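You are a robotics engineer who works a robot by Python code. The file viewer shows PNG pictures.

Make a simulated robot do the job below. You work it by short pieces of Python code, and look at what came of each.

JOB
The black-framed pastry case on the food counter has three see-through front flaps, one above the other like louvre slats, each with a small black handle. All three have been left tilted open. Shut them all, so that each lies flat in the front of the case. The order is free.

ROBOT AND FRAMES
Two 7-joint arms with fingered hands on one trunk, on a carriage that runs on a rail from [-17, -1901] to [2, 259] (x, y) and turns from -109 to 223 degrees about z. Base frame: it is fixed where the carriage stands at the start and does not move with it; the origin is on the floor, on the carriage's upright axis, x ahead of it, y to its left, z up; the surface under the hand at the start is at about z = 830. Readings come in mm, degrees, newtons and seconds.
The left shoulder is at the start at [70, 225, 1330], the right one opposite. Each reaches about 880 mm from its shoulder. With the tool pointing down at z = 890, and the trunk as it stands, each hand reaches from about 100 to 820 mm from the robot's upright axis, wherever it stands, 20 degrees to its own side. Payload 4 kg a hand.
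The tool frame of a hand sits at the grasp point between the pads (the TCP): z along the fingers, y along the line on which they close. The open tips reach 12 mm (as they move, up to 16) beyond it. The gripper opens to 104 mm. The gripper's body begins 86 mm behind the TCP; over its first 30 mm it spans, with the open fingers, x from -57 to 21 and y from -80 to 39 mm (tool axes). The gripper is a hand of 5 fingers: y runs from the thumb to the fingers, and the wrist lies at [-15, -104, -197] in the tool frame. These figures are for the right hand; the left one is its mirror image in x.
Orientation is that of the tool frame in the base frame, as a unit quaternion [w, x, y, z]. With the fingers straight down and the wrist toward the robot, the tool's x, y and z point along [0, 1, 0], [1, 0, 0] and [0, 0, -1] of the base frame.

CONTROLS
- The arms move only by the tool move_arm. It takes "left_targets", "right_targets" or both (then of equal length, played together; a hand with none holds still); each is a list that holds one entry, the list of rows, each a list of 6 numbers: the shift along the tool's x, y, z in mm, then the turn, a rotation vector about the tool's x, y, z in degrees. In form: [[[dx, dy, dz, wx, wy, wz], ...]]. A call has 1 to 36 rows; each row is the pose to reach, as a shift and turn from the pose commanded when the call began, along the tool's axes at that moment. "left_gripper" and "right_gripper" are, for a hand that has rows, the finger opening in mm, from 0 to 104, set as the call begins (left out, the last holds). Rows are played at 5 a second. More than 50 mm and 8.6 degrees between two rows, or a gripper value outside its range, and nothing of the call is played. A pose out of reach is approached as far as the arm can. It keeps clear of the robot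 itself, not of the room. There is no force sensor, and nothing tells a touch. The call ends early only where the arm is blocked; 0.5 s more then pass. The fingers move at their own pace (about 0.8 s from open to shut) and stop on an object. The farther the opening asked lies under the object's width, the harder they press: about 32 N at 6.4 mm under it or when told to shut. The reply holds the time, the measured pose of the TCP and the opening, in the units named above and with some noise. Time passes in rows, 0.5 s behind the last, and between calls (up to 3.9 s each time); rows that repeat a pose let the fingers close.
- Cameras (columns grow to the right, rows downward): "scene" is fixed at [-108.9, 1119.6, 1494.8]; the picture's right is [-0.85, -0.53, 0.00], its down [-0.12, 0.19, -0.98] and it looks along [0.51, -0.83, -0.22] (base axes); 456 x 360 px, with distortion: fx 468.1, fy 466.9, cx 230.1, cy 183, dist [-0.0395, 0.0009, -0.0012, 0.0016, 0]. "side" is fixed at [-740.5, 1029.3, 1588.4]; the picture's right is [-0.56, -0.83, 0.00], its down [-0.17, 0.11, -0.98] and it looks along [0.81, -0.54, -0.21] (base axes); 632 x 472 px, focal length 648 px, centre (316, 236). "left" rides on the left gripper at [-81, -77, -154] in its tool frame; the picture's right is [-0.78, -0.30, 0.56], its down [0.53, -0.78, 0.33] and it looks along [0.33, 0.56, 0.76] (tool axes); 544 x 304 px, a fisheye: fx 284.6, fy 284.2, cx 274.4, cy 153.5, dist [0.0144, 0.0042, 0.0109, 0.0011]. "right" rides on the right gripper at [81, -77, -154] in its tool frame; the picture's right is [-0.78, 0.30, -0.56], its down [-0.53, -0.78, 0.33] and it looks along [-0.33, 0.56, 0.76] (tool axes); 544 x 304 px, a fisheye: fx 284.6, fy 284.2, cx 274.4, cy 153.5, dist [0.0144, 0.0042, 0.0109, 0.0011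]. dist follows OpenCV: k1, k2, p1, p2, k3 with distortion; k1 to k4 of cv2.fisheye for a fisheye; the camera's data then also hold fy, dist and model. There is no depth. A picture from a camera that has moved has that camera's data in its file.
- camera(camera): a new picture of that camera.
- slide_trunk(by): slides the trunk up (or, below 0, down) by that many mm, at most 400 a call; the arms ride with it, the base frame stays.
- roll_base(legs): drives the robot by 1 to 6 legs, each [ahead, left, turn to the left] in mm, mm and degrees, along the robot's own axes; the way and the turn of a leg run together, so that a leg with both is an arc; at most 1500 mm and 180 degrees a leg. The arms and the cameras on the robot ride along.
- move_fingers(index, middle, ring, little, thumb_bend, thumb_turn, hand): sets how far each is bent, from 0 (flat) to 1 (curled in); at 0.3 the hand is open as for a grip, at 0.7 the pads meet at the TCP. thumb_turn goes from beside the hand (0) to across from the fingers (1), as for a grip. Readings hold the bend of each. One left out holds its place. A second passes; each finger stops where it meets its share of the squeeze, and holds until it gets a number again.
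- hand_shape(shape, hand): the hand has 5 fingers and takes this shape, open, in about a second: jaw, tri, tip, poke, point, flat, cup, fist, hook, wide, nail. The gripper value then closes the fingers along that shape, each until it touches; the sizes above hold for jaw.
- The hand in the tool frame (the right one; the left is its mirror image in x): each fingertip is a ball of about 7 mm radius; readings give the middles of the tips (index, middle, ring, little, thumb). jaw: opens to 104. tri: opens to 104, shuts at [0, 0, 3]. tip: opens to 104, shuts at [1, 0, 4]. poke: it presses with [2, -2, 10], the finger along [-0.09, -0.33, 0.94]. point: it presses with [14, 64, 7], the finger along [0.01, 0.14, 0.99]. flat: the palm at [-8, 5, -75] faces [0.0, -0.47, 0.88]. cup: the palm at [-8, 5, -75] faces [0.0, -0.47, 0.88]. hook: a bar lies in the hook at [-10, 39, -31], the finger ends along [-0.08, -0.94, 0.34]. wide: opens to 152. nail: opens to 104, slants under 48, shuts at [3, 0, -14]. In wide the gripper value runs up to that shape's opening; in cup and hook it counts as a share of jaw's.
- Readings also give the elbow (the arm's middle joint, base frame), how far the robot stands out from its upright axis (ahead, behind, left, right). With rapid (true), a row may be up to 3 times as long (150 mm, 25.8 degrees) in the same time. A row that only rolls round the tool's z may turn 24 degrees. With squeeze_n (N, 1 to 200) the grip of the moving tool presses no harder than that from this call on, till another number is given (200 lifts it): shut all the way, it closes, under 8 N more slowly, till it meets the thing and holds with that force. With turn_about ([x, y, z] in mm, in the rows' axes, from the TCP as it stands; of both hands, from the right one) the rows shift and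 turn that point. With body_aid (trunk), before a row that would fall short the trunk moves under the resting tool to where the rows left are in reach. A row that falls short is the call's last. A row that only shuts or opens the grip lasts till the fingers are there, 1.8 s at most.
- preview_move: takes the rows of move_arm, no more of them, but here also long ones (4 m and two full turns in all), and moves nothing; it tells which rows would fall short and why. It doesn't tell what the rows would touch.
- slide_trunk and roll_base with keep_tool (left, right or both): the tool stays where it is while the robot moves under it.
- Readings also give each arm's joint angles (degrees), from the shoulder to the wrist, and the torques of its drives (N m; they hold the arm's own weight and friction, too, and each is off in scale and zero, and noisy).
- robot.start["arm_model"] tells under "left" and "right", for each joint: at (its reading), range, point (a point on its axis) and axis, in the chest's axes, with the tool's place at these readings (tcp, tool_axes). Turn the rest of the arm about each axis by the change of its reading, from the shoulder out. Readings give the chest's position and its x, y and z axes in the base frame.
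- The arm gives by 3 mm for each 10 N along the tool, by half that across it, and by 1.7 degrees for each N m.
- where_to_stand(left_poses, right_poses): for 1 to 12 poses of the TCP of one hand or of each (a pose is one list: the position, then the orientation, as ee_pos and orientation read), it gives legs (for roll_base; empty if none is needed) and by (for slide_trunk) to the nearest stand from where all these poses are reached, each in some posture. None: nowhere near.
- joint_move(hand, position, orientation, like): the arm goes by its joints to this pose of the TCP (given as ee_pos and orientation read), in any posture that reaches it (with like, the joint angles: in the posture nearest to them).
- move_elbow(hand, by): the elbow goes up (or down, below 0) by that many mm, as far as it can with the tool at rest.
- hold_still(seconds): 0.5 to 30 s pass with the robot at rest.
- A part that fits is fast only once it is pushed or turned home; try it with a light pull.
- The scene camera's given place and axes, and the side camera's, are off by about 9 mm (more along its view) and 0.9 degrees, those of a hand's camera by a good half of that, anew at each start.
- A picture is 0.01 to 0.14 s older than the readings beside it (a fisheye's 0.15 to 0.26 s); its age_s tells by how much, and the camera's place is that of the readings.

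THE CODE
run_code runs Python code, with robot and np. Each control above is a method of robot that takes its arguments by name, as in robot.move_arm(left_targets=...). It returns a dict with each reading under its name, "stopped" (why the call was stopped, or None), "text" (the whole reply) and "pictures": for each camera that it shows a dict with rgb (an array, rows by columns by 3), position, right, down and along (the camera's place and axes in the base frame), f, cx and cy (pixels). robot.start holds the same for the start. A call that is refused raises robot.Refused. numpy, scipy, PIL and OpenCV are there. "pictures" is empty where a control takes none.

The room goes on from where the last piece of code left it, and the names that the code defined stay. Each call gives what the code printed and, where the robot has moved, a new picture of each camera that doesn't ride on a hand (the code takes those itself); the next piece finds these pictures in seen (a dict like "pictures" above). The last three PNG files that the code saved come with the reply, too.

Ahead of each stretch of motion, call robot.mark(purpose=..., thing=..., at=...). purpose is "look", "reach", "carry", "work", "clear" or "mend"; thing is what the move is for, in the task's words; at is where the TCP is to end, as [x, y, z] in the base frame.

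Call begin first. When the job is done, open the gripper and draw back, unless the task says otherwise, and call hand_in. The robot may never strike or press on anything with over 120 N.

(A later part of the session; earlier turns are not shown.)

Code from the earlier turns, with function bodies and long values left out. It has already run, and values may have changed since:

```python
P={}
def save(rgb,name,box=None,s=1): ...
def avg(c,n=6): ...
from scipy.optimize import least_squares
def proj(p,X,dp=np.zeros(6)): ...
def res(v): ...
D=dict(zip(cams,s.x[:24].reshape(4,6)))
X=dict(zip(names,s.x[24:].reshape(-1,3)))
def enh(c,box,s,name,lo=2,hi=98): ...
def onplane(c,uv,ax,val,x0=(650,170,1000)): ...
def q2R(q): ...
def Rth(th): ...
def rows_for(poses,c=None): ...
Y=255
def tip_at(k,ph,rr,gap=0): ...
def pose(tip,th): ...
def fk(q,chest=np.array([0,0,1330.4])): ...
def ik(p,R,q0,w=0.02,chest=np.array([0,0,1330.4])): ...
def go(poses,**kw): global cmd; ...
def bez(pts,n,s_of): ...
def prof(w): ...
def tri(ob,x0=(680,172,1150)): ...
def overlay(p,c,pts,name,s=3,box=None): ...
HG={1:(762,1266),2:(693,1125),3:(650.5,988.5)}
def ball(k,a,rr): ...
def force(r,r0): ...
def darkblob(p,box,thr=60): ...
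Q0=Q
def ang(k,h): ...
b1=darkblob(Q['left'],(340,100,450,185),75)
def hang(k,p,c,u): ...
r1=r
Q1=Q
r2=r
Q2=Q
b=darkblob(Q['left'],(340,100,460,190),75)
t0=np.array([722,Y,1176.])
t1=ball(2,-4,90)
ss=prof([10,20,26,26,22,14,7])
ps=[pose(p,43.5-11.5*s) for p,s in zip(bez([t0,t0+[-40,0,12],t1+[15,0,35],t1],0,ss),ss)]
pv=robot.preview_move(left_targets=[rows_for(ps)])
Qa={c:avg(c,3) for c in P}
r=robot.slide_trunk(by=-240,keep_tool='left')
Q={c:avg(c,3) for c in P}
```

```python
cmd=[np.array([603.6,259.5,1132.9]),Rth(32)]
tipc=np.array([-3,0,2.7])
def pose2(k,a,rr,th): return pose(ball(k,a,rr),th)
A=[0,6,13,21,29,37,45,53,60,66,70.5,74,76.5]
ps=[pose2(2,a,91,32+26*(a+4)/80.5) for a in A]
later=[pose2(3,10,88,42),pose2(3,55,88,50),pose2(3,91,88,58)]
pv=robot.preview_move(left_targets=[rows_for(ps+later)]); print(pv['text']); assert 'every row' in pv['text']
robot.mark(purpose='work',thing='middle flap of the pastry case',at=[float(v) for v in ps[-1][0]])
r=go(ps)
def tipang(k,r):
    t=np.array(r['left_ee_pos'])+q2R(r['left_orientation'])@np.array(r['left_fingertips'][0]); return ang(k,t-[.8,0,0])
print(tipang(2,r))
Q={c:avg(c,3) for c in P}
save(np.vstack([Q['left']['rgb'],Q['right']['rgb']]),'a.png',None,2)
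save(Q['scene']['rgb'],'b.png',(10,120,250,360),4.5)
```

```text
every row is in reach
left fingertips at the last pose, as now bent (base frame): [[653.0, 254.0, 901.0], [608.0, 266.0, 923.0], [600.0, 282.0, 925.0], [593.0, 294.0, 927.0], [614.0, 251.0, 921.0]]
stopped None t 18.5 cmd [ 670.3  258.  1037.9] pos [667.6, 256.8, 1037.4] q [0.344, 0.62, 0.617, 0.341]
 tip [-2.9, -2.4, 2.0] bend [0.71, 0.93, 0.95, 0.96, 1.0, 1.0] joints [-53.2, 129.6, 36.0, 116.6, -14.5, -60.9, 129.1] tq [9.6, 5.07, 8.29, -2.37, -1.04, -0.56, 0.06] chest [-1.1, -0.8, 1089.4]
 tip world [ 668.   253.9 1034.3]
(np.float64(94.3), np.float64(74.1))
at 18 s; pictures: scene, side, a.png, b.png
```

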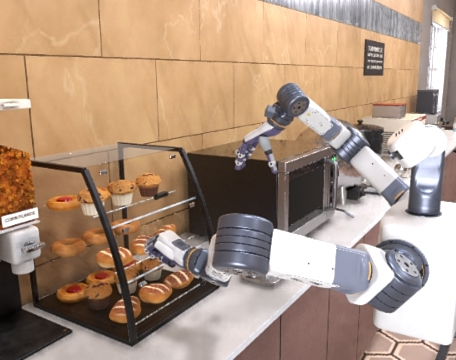

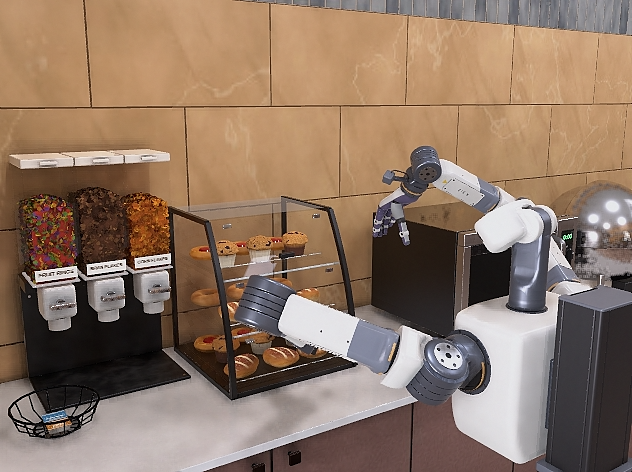

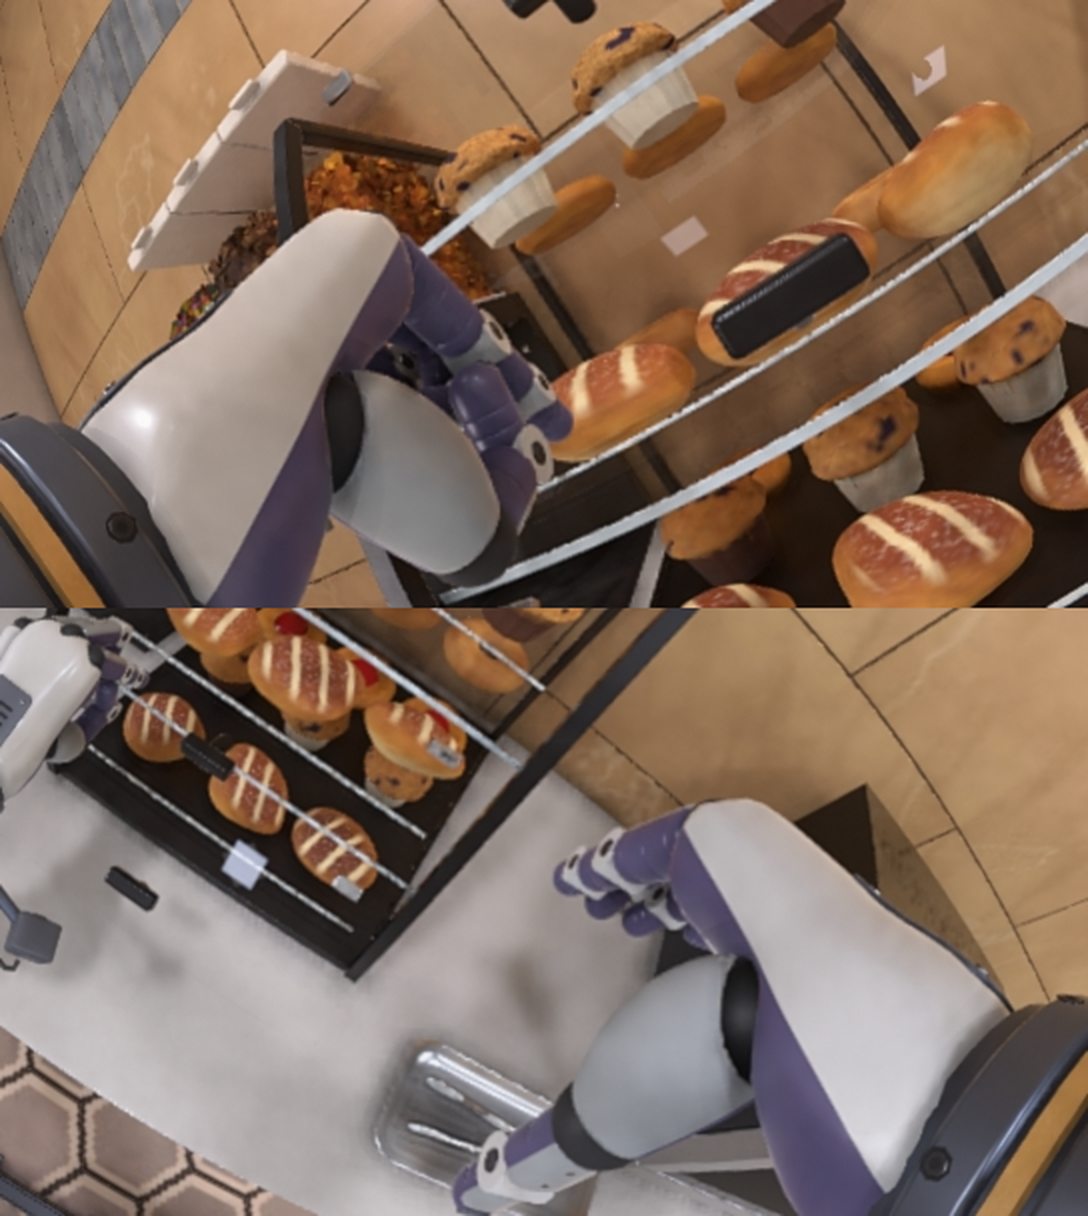

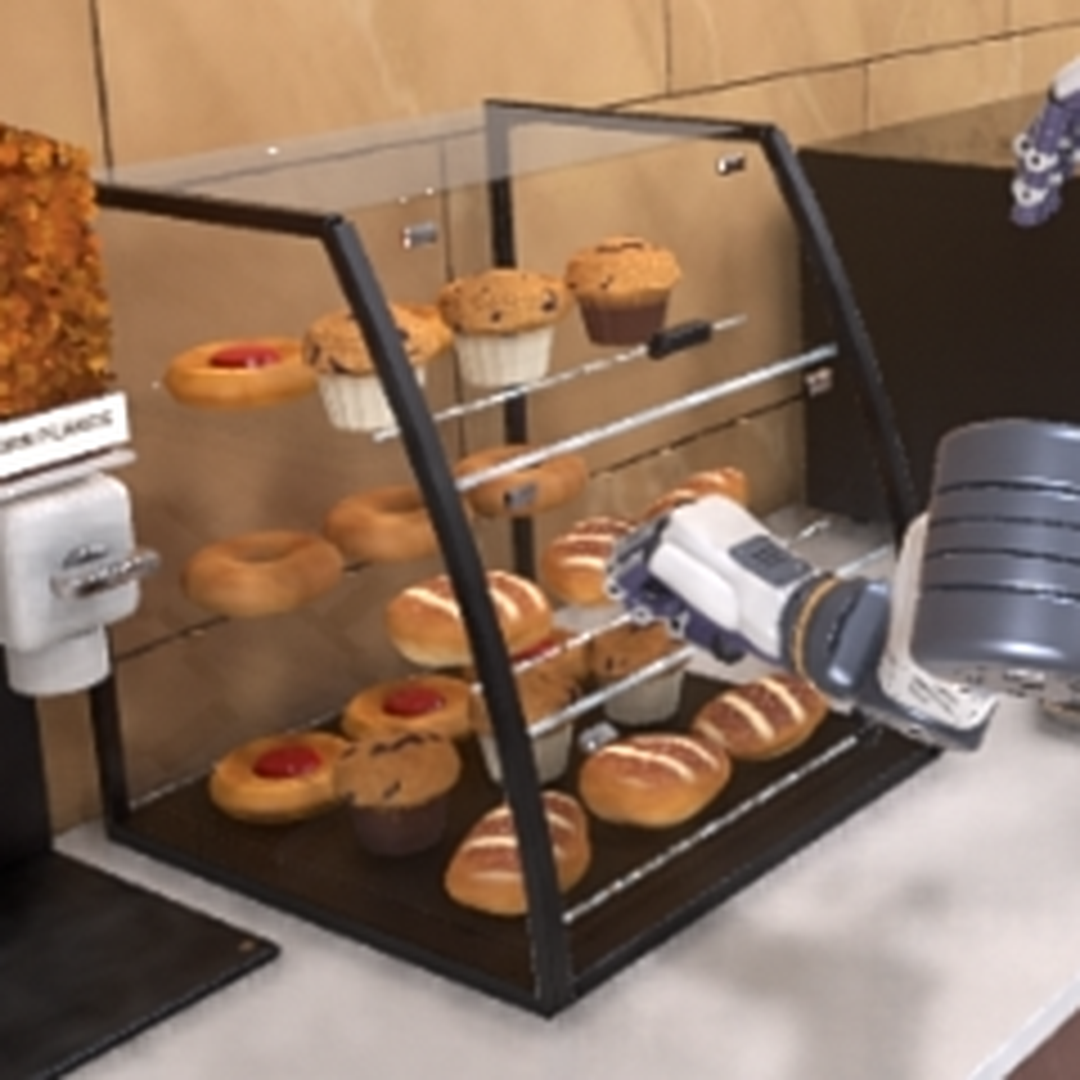

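```python
for y in (235,272,310): print(y,onplane('scene',np.array([10,120])+np.array((975,750))/4.5-.5,1,y))
print(fk(np.array(r['left_joint angles']),np.array(r['chest position']))[2][3:])
r1=r; Q1=Q
r=go([pose2(2,78,91,58),pose2(2,79,91,58)]); print(force(r,r1),tipang(2,r))
Q={c:avg(c,3) for c in P}
save(np.hstack([Q1['right']['rgb'][40:110,65:145],Q['right']['rgb'][40:110,65:145]]),'b.png',None,9)
save(np.vstack([Q1['left']['rgb'],Q['left']['rgb']]),'a.png',None,2)
```

```text
235 [ 448.5  235.  1000. ]
272 [ 425.1  272.  1020.8]
310 [ 401.   310.  1042.2]
[[ 259.3  478.7 1211.7]
 [ 330.3  419.4 1163.2]
 [ 445.4  271.5 1052.8]
 [ 500.2  271.4 1057.4]]
stopped None t 19.4 cmd [ 674.1  258.  1037.1] pos [669.4, 256.8, 1038.9] q [0.343, 0.618, 0.619, 0.343]
 tip [-2.3, -3.7, 1.9] bend [0.72, 0.93, 0.95, 0.96, 1.0, 1.0] joints [-53.3, 129.8, 36.2, 116.3, -14.2, -61.0, 129.0] tq [9.2, 4.59, 8.85, -3.39, -0.73, -0.8, -0.05] chest [-1.8, 0.5, 1090.2]
 tip world [ 669.1  254.5 1034.8]
(array([ 3.1,  0.6, -0.2]), array([-0.4, -0.5,  0.6, -1. ,  0.3, -0.2, -0.1])) (np.float64(93.6), np.float64(74.7))
at 19 s; pictures: scene, side, b.png, a.png
```

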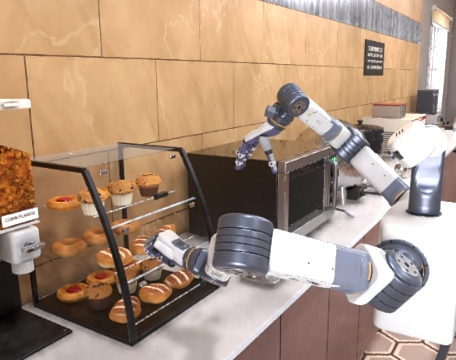

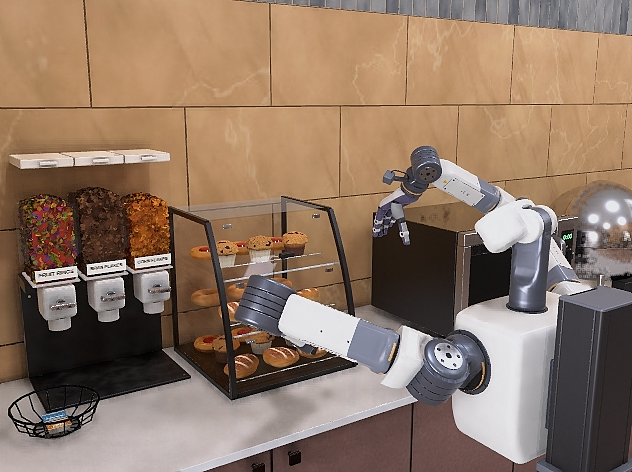

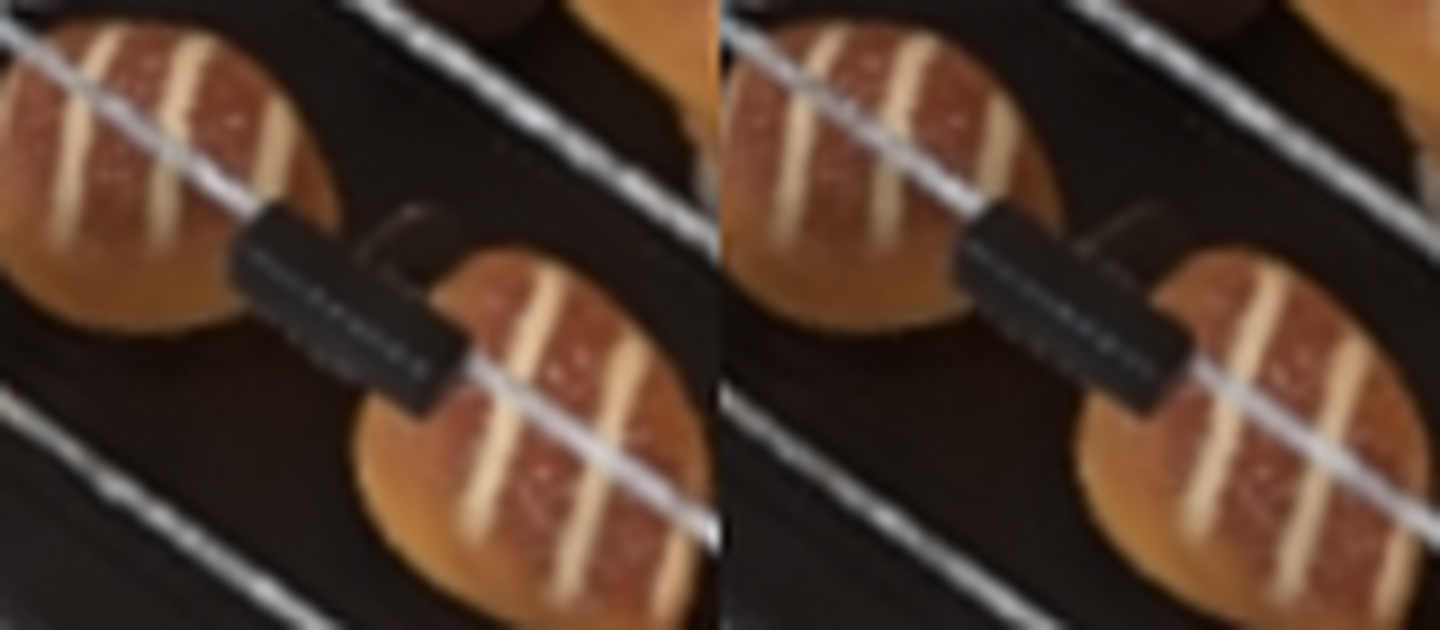

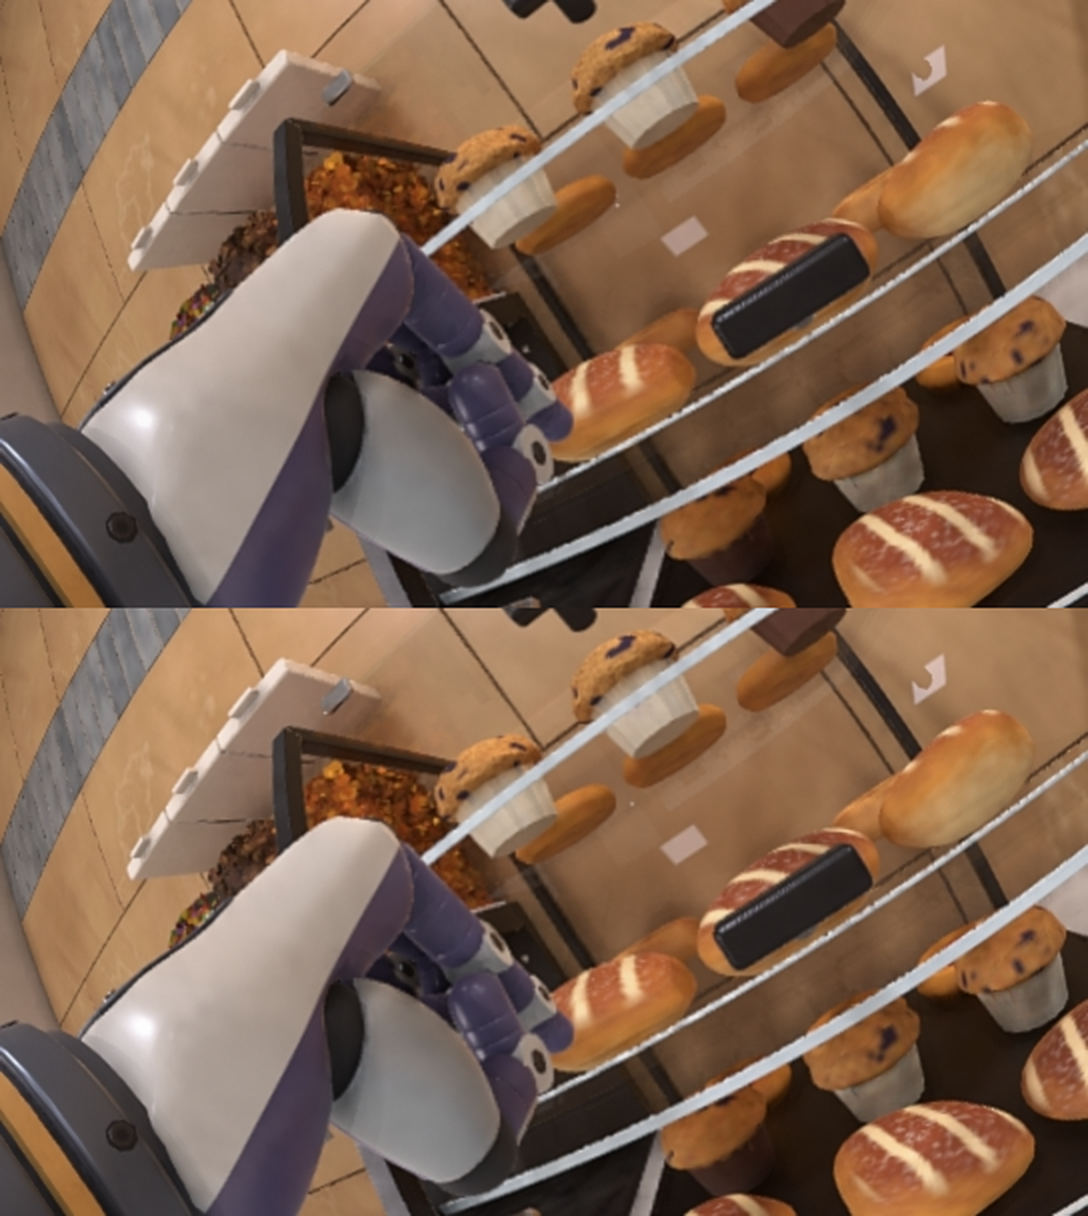

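```python
t0=ball(2,77,91); t1=ball(3,12,88)
ss=prof([10,20,26,27,25,20,15])
ps=[pose(p,58-17*s) for p,s in zip(bez([t0,t0+[-50,0,8],t1+[-6,0,50],t1],0,ss),ss)]
A=[19,26,34,42,50,58,66,73,79,83.5,86.5,88.5,89.5]
arc=[pose2(3,a,88,41+15*(a-12)/77.5) for a in A]
pv=robot.preview_move(left_targets=[rows_for(ps+arc)]); print(pv['text']); assert 'every row' in pv['text']
print([p[0].round().tolist() for p in ps+arc])
robot.mark(purpose='work',thing='lowest flap of the pastry case',at=[float(v) for v in arc[-1][0]])
r=go(ps+arc); print(tipang(3,r))
Q={c:avg(c,3) for c in P}
save(np.vstack([Q['left']['rgb'],Q['right']['rgb']]),'a.png',None,2)
save(Q['scene']['rgb'],'b.png',(40,120,280,360),4.5)
```

```text
every row is in reach
left fingertips at the last pose, as now bent (base frame): [[648.0, 254.0, 898.0], [607.0, 266.0, 925.0], [598.0, 282.0, 927.0], [591.0, 294.0, 929.0], [612.0, 251.0, 921.0]]
[[661.0, 258.0, 1039.0], [641.0, 258.0, 1039.0], [615.0, 258.0, 1034.0], [590.0, 258.0, 1023.0], [572.0, 258.0, 1006.0], [564.0, 258.0, 987.0], [563.0, 258.0, 972.0], [566.0, 258.0, 962.0], [570.0, 258.0, 952.0], [576.0, 258.0, 941.0], [584.0, 258.0, 931.0], [593.0, 258.0, 923.0], [603.0, 258.0, 916.0], [613.0, 258.0, 910.0], [623.0, 258.0, 906.0], [632.0, 258.0, 904.0], [639.0, 258.0, 903.0], [644.0, 258.0, 902.0], [647.0, 258.0, 902.0], [648.0, 258.0, 902.0]]
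stopped None t 23.9 cmd [648.3 258.  902. ] pos [644.9, 256.2, 902.9] q [0.335, 0.624, 0.623, 0.332]
 tip [-2.3, -3.7, 1.9] bend [0.72, 0.93, 0.95, 0.96, 1.0, 1.0] joints [-66.5, 139.8, 23.9, 114.0, -25.2, -77.1, 146.2] tq [10.84, 2.1, 6.1, -2.81, -0.65, -0.68, -0.01] chest [-2.0, -0.9, 1091.8]
 tip world [644.4 253.9 898.8]
(np.float64(90.0), np.float64(85.6))
at 24 s; pictures: scene, side, a.png, b.png
```

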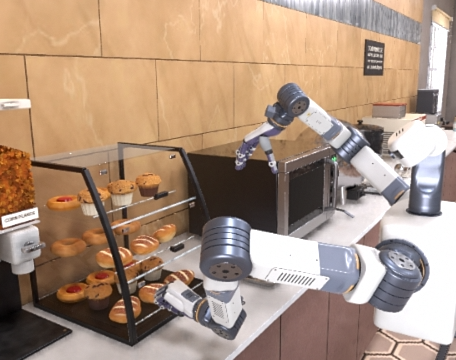

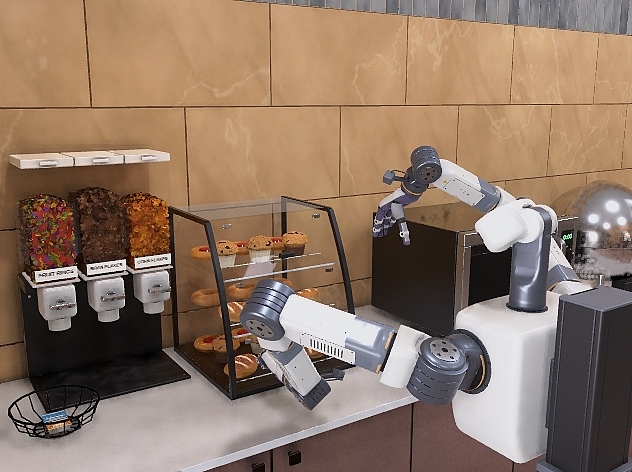

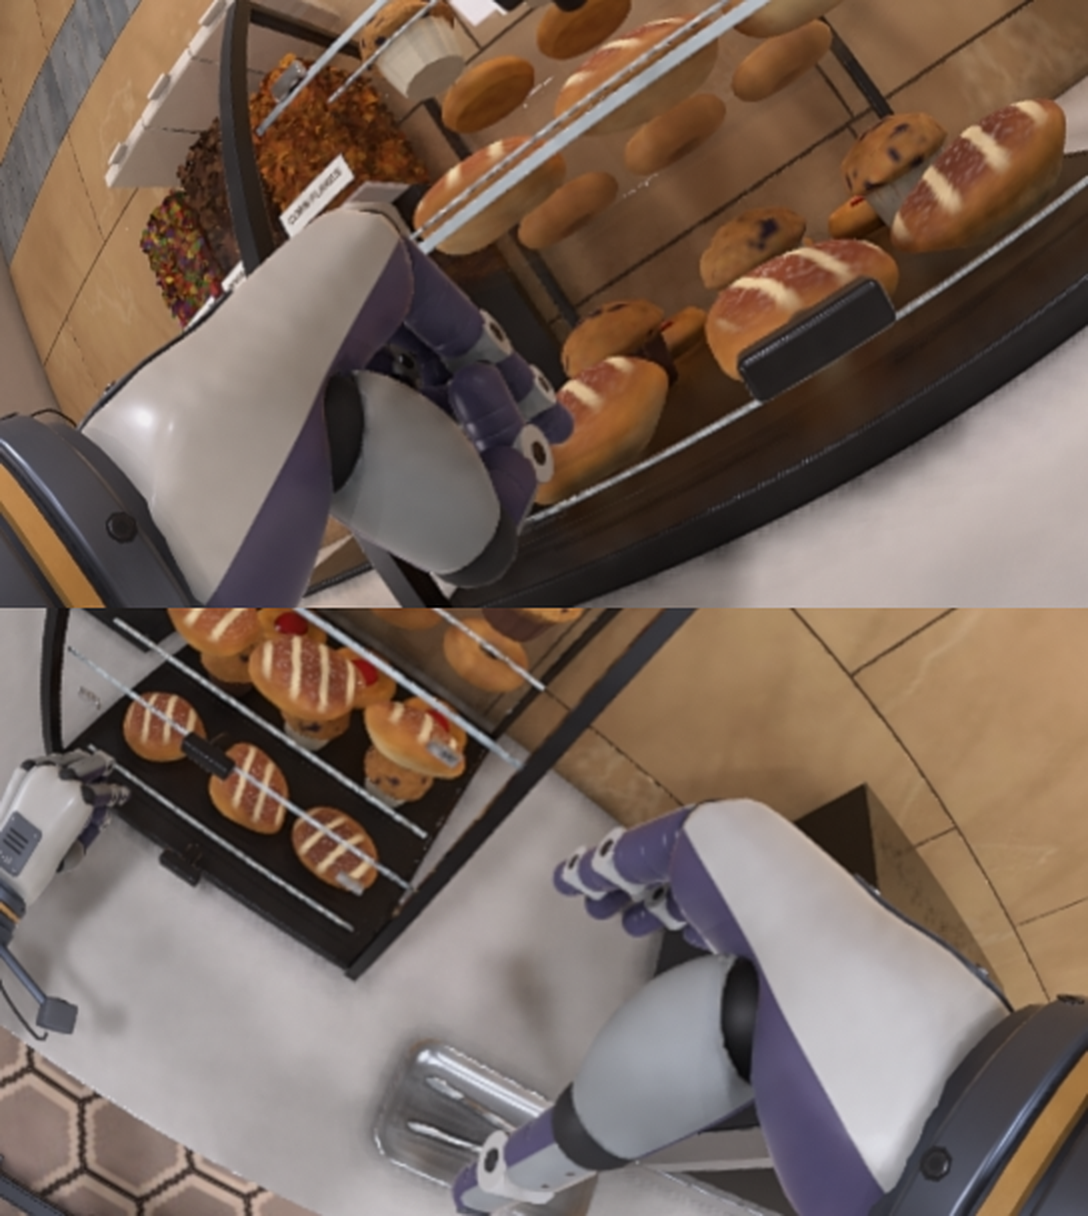

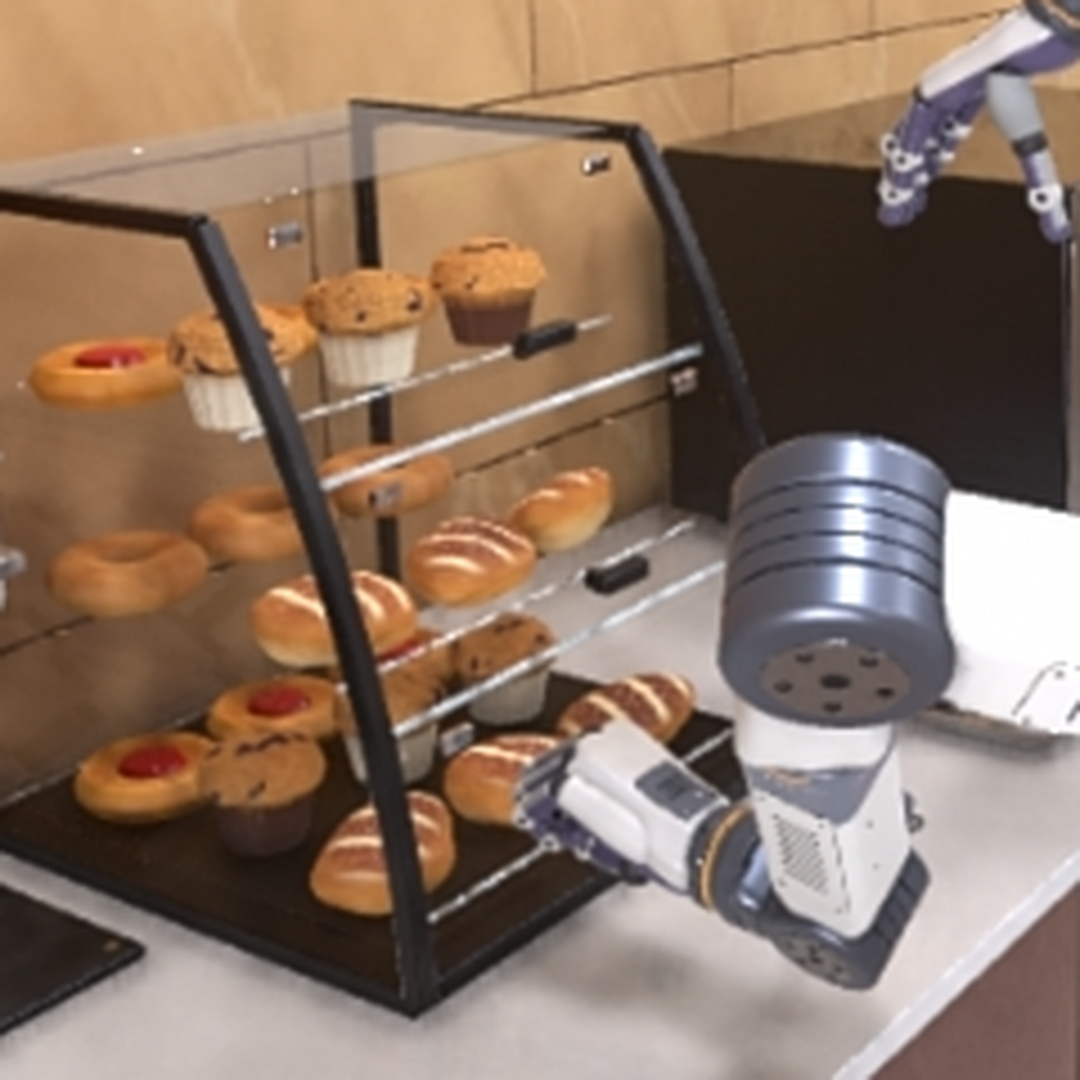

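```python
h3,e=tri([('left',Q['left'],(408.3,170)),('right',Q['right'],(90,128))],(620,172,900)); print(h3,e,ang(3,h3),ang(3,X['H3']))
h2,e=tri([('scene',Q['scene'],np.array([40,120])+np.array((617,574))/4.5-.5),('right',Q['right'],(103.5,73.5))]); print(h2,e,ang(2,h2),ang(2,X['H2']))
h2b,e=tri([('left',Q1['left'],(395,147.5)),('right',Q1['right'],(103.5,73.7))]); print(h2b,e,ang(2,h2b))
h1=onplane('scene',np.array([40,120])+np.array((545,338))/4.5-.5,1,171.4); print(h1,ang(1,h1),ang(1,X['H1']))
save(Q['right']['rgb'],'a.png',(20,50,220,200),7)
```

```text
[624.6 169.5 883.5] [-1.1  0.3  2.8  2.6] (np.float64(108.1), np.float64(76.2)) (np.float64(95.3), np.float64(6.5))
[ 645.1  171.5 1040.6] [ 0.9  0.6  0.1 -0.5] (np.float64(97.0), np.float64(60.4)) (np.float64(99.5), np.float64(-4.4))
[ 646.6  169.  1032.9] [-1.1  0.2  2.1  2.3] (np.float64(103.1), np.float64(63.2))
[ 697.1  171.4 1184.2] (np.float64(104.4), np.float64(51.6)) (np.float64(108.5), np.float64(-11.7))
at 24 s; pictures: a.png
```

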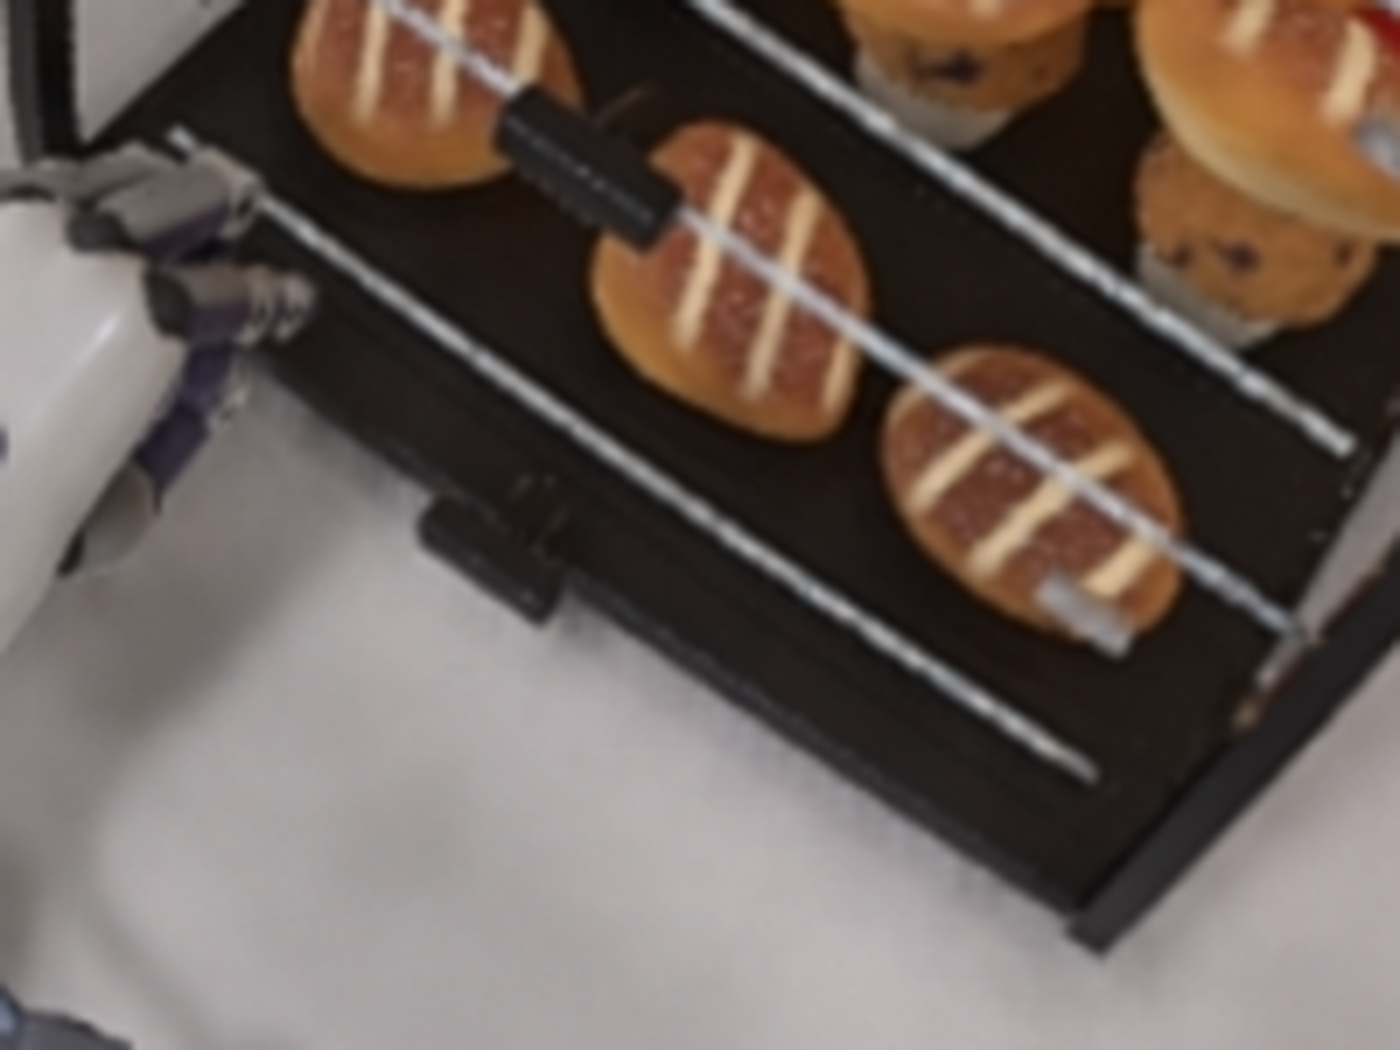

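```python
t0=ball(3,88,88); t1=np.array([515,Y,1040.])
ss=prof([12,26,36,40,38,30,18,8])
ps=[pose(p,56-26*s) for p,s in zip(bez([t0,t0+[-70,0,12],t1+[15,0,-60],t1],0,ss),ss)]
pv=robot.preview_move(left_targets=[rows_for(ps)]); print(pv['text']); assert 'every row' in pv['text']
robot.mark(purpose='clear',thing='pastry case',at=[float(v) for v in ps[-1][0]])
Qb=Q
r=go(ps)
r=robot.hand_shape(shape='jaw',hand='left'); print(r['left_finger_gap'],r['left_ee_pos'])
Q={c:avg(c,4) for c in P}
save(np.vstack([Q['left']['rgb'],Q['right']['rgb']]),'a.png',None,2)
save(np.hstack([Qb['right']['rgb'][50:160,60:140],Q['right']['rgb'][50:160,60:140]]),'b.png',None,8)
save(Q['scene']['rgb'],'c.png',(10,120,250,360),4.5)
```

```text
every row is in reach
left fingertips at the last pose, as now bent (base frame): [[511.0, 254.0, 1039.0], [486.0, 266.0, 1081.0], [479.0, 282.0, 1086.0], [474.0, 294.0, 1091.0], [490.0, 251.0, 1076.0]]
stopped None t 26.0 cmd [ 513.6  258.  1042.3] pos [514.7, 254.3, 1042.7] q [0.186, 0.682, 0.683, 0.184]
 tip [-2.5, 0.6, 2.3] bend [0.71, 0.93, 0.95, 0.96, 1.0, 1.0] joints [-10.5, 132.2, 13.0, 139.2, 31.7, -45.1, 111.4] tq [5.53, 6.8, 6.3, -2.95, -1.08, -0.58, 0.07] chest [-0.5, 0.5, 1090.8]
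 tip world [ 516.4  251.8 1041. ]
94.7 [514.8, 254.2, 1042.3]
at 31 s; pictures: scene, side, a.png, b.png, c.png
```

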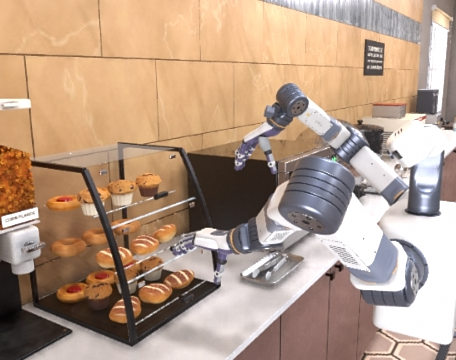

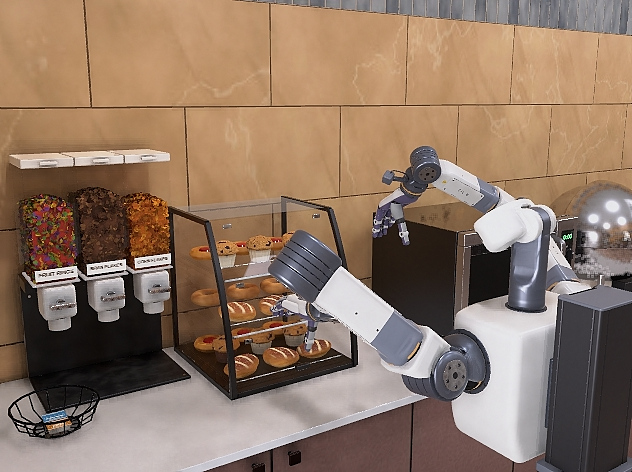

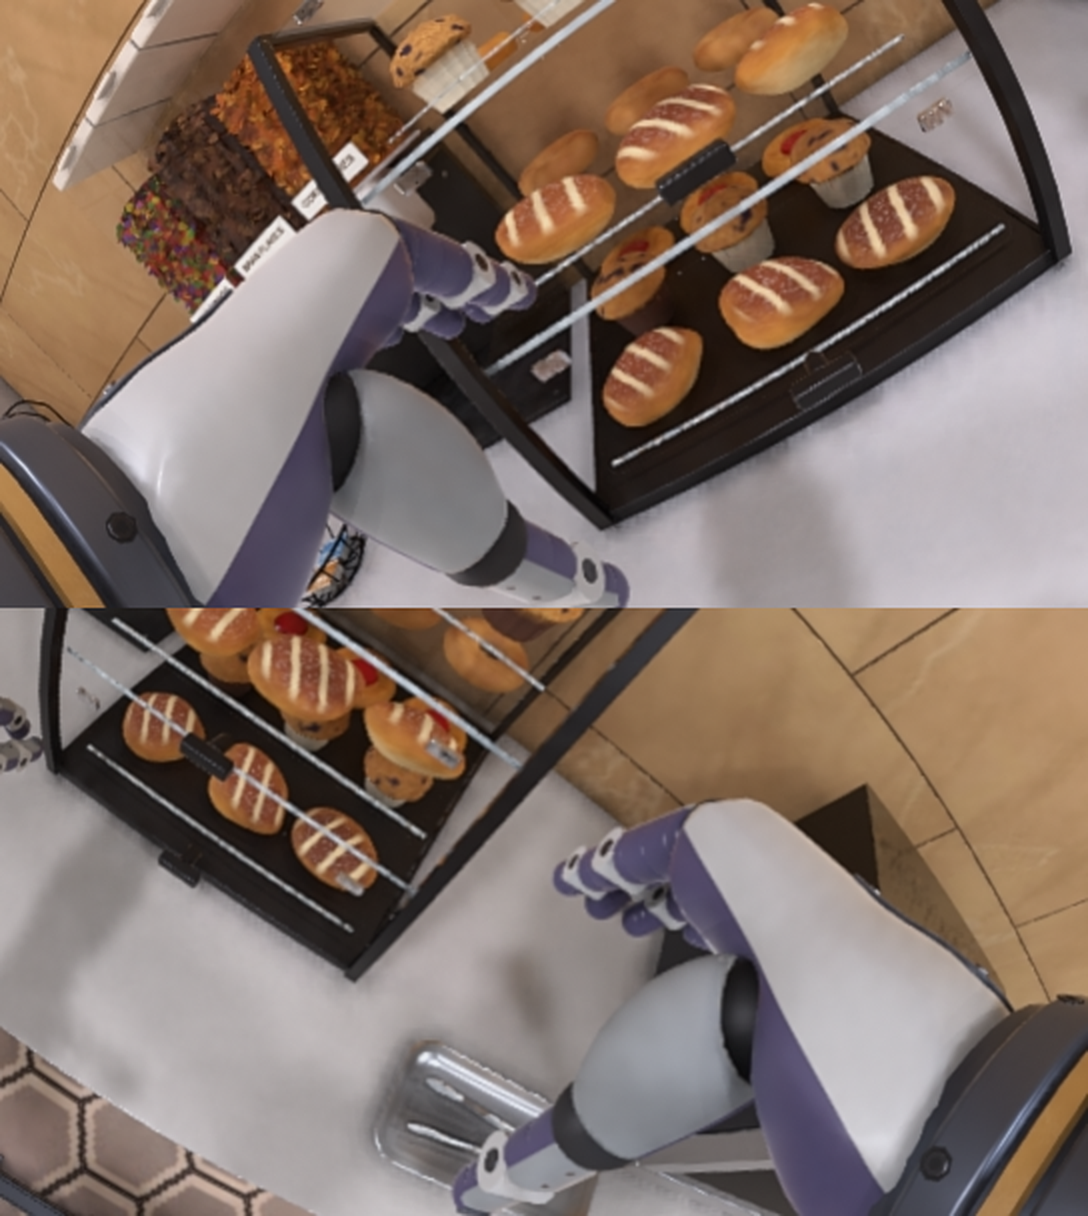

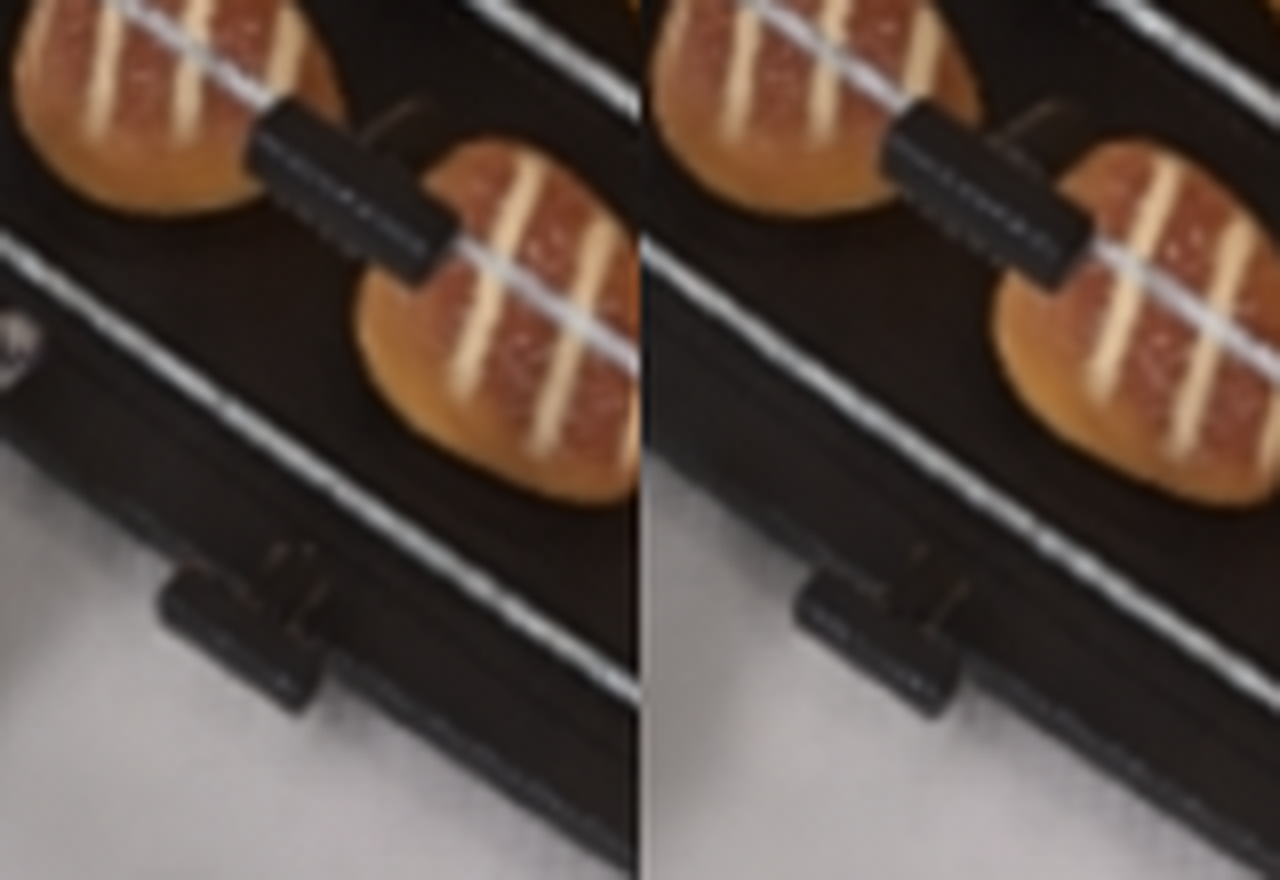

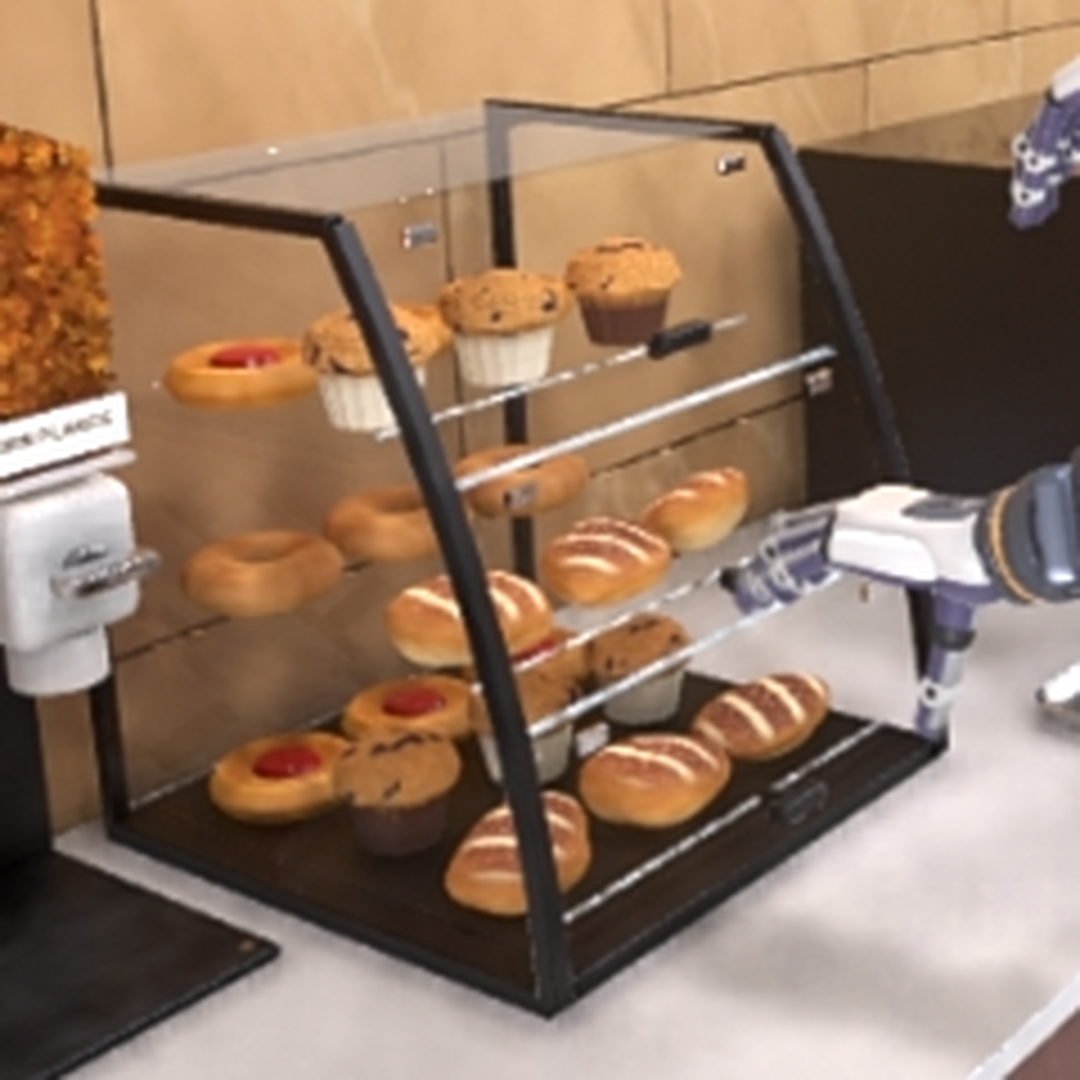

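```python
h3,e=tri([('scene',Q['scene'],np.array([10,120])+np.array((799,800))/4.5-.5),('right',Q['right'],(89.5,129.3)),('left',Q['left'],(413.5,193))],(620,172,900)); print(h3,e,ang(3,h3),ang(3,X['H3']))
print(r['left_fingertips'],r['left_ee_pos'])
print([ (np.array(r['left_ee_pos'])+q2R(r['left_orientation'])@np.array(t)).round().tolist() for t in r['left_fingertips']])
```

```text
[617.  171.3 891.2] [ 0.4  2.6 -0.6  1.8 -1.1 -1.9] (np.float64(102.9), np.float64(71.0)) (np.float64(95.3), np.float64(6.5))
[[-5.4, 52.5, 4.3], [11.6, 56.0, 3.8], [27.0, 51.2, 2.2], [42.8, 48.5, -14.9], [-0.5, -55.4, 3.2]] [514.8, 254.2, 1042.3]
[[562.0, 249.0, 1065.0], [565.0, 266.0, 1067.0], [560.0, 281.0, 1066.0], [549.0, 297.0, 1080.0], [469.0, 254.0, 1012.0]]
at 31 s; pictures: none, as the robot has not moved
```

Request:
hand_in()

```text
Handed in.
```

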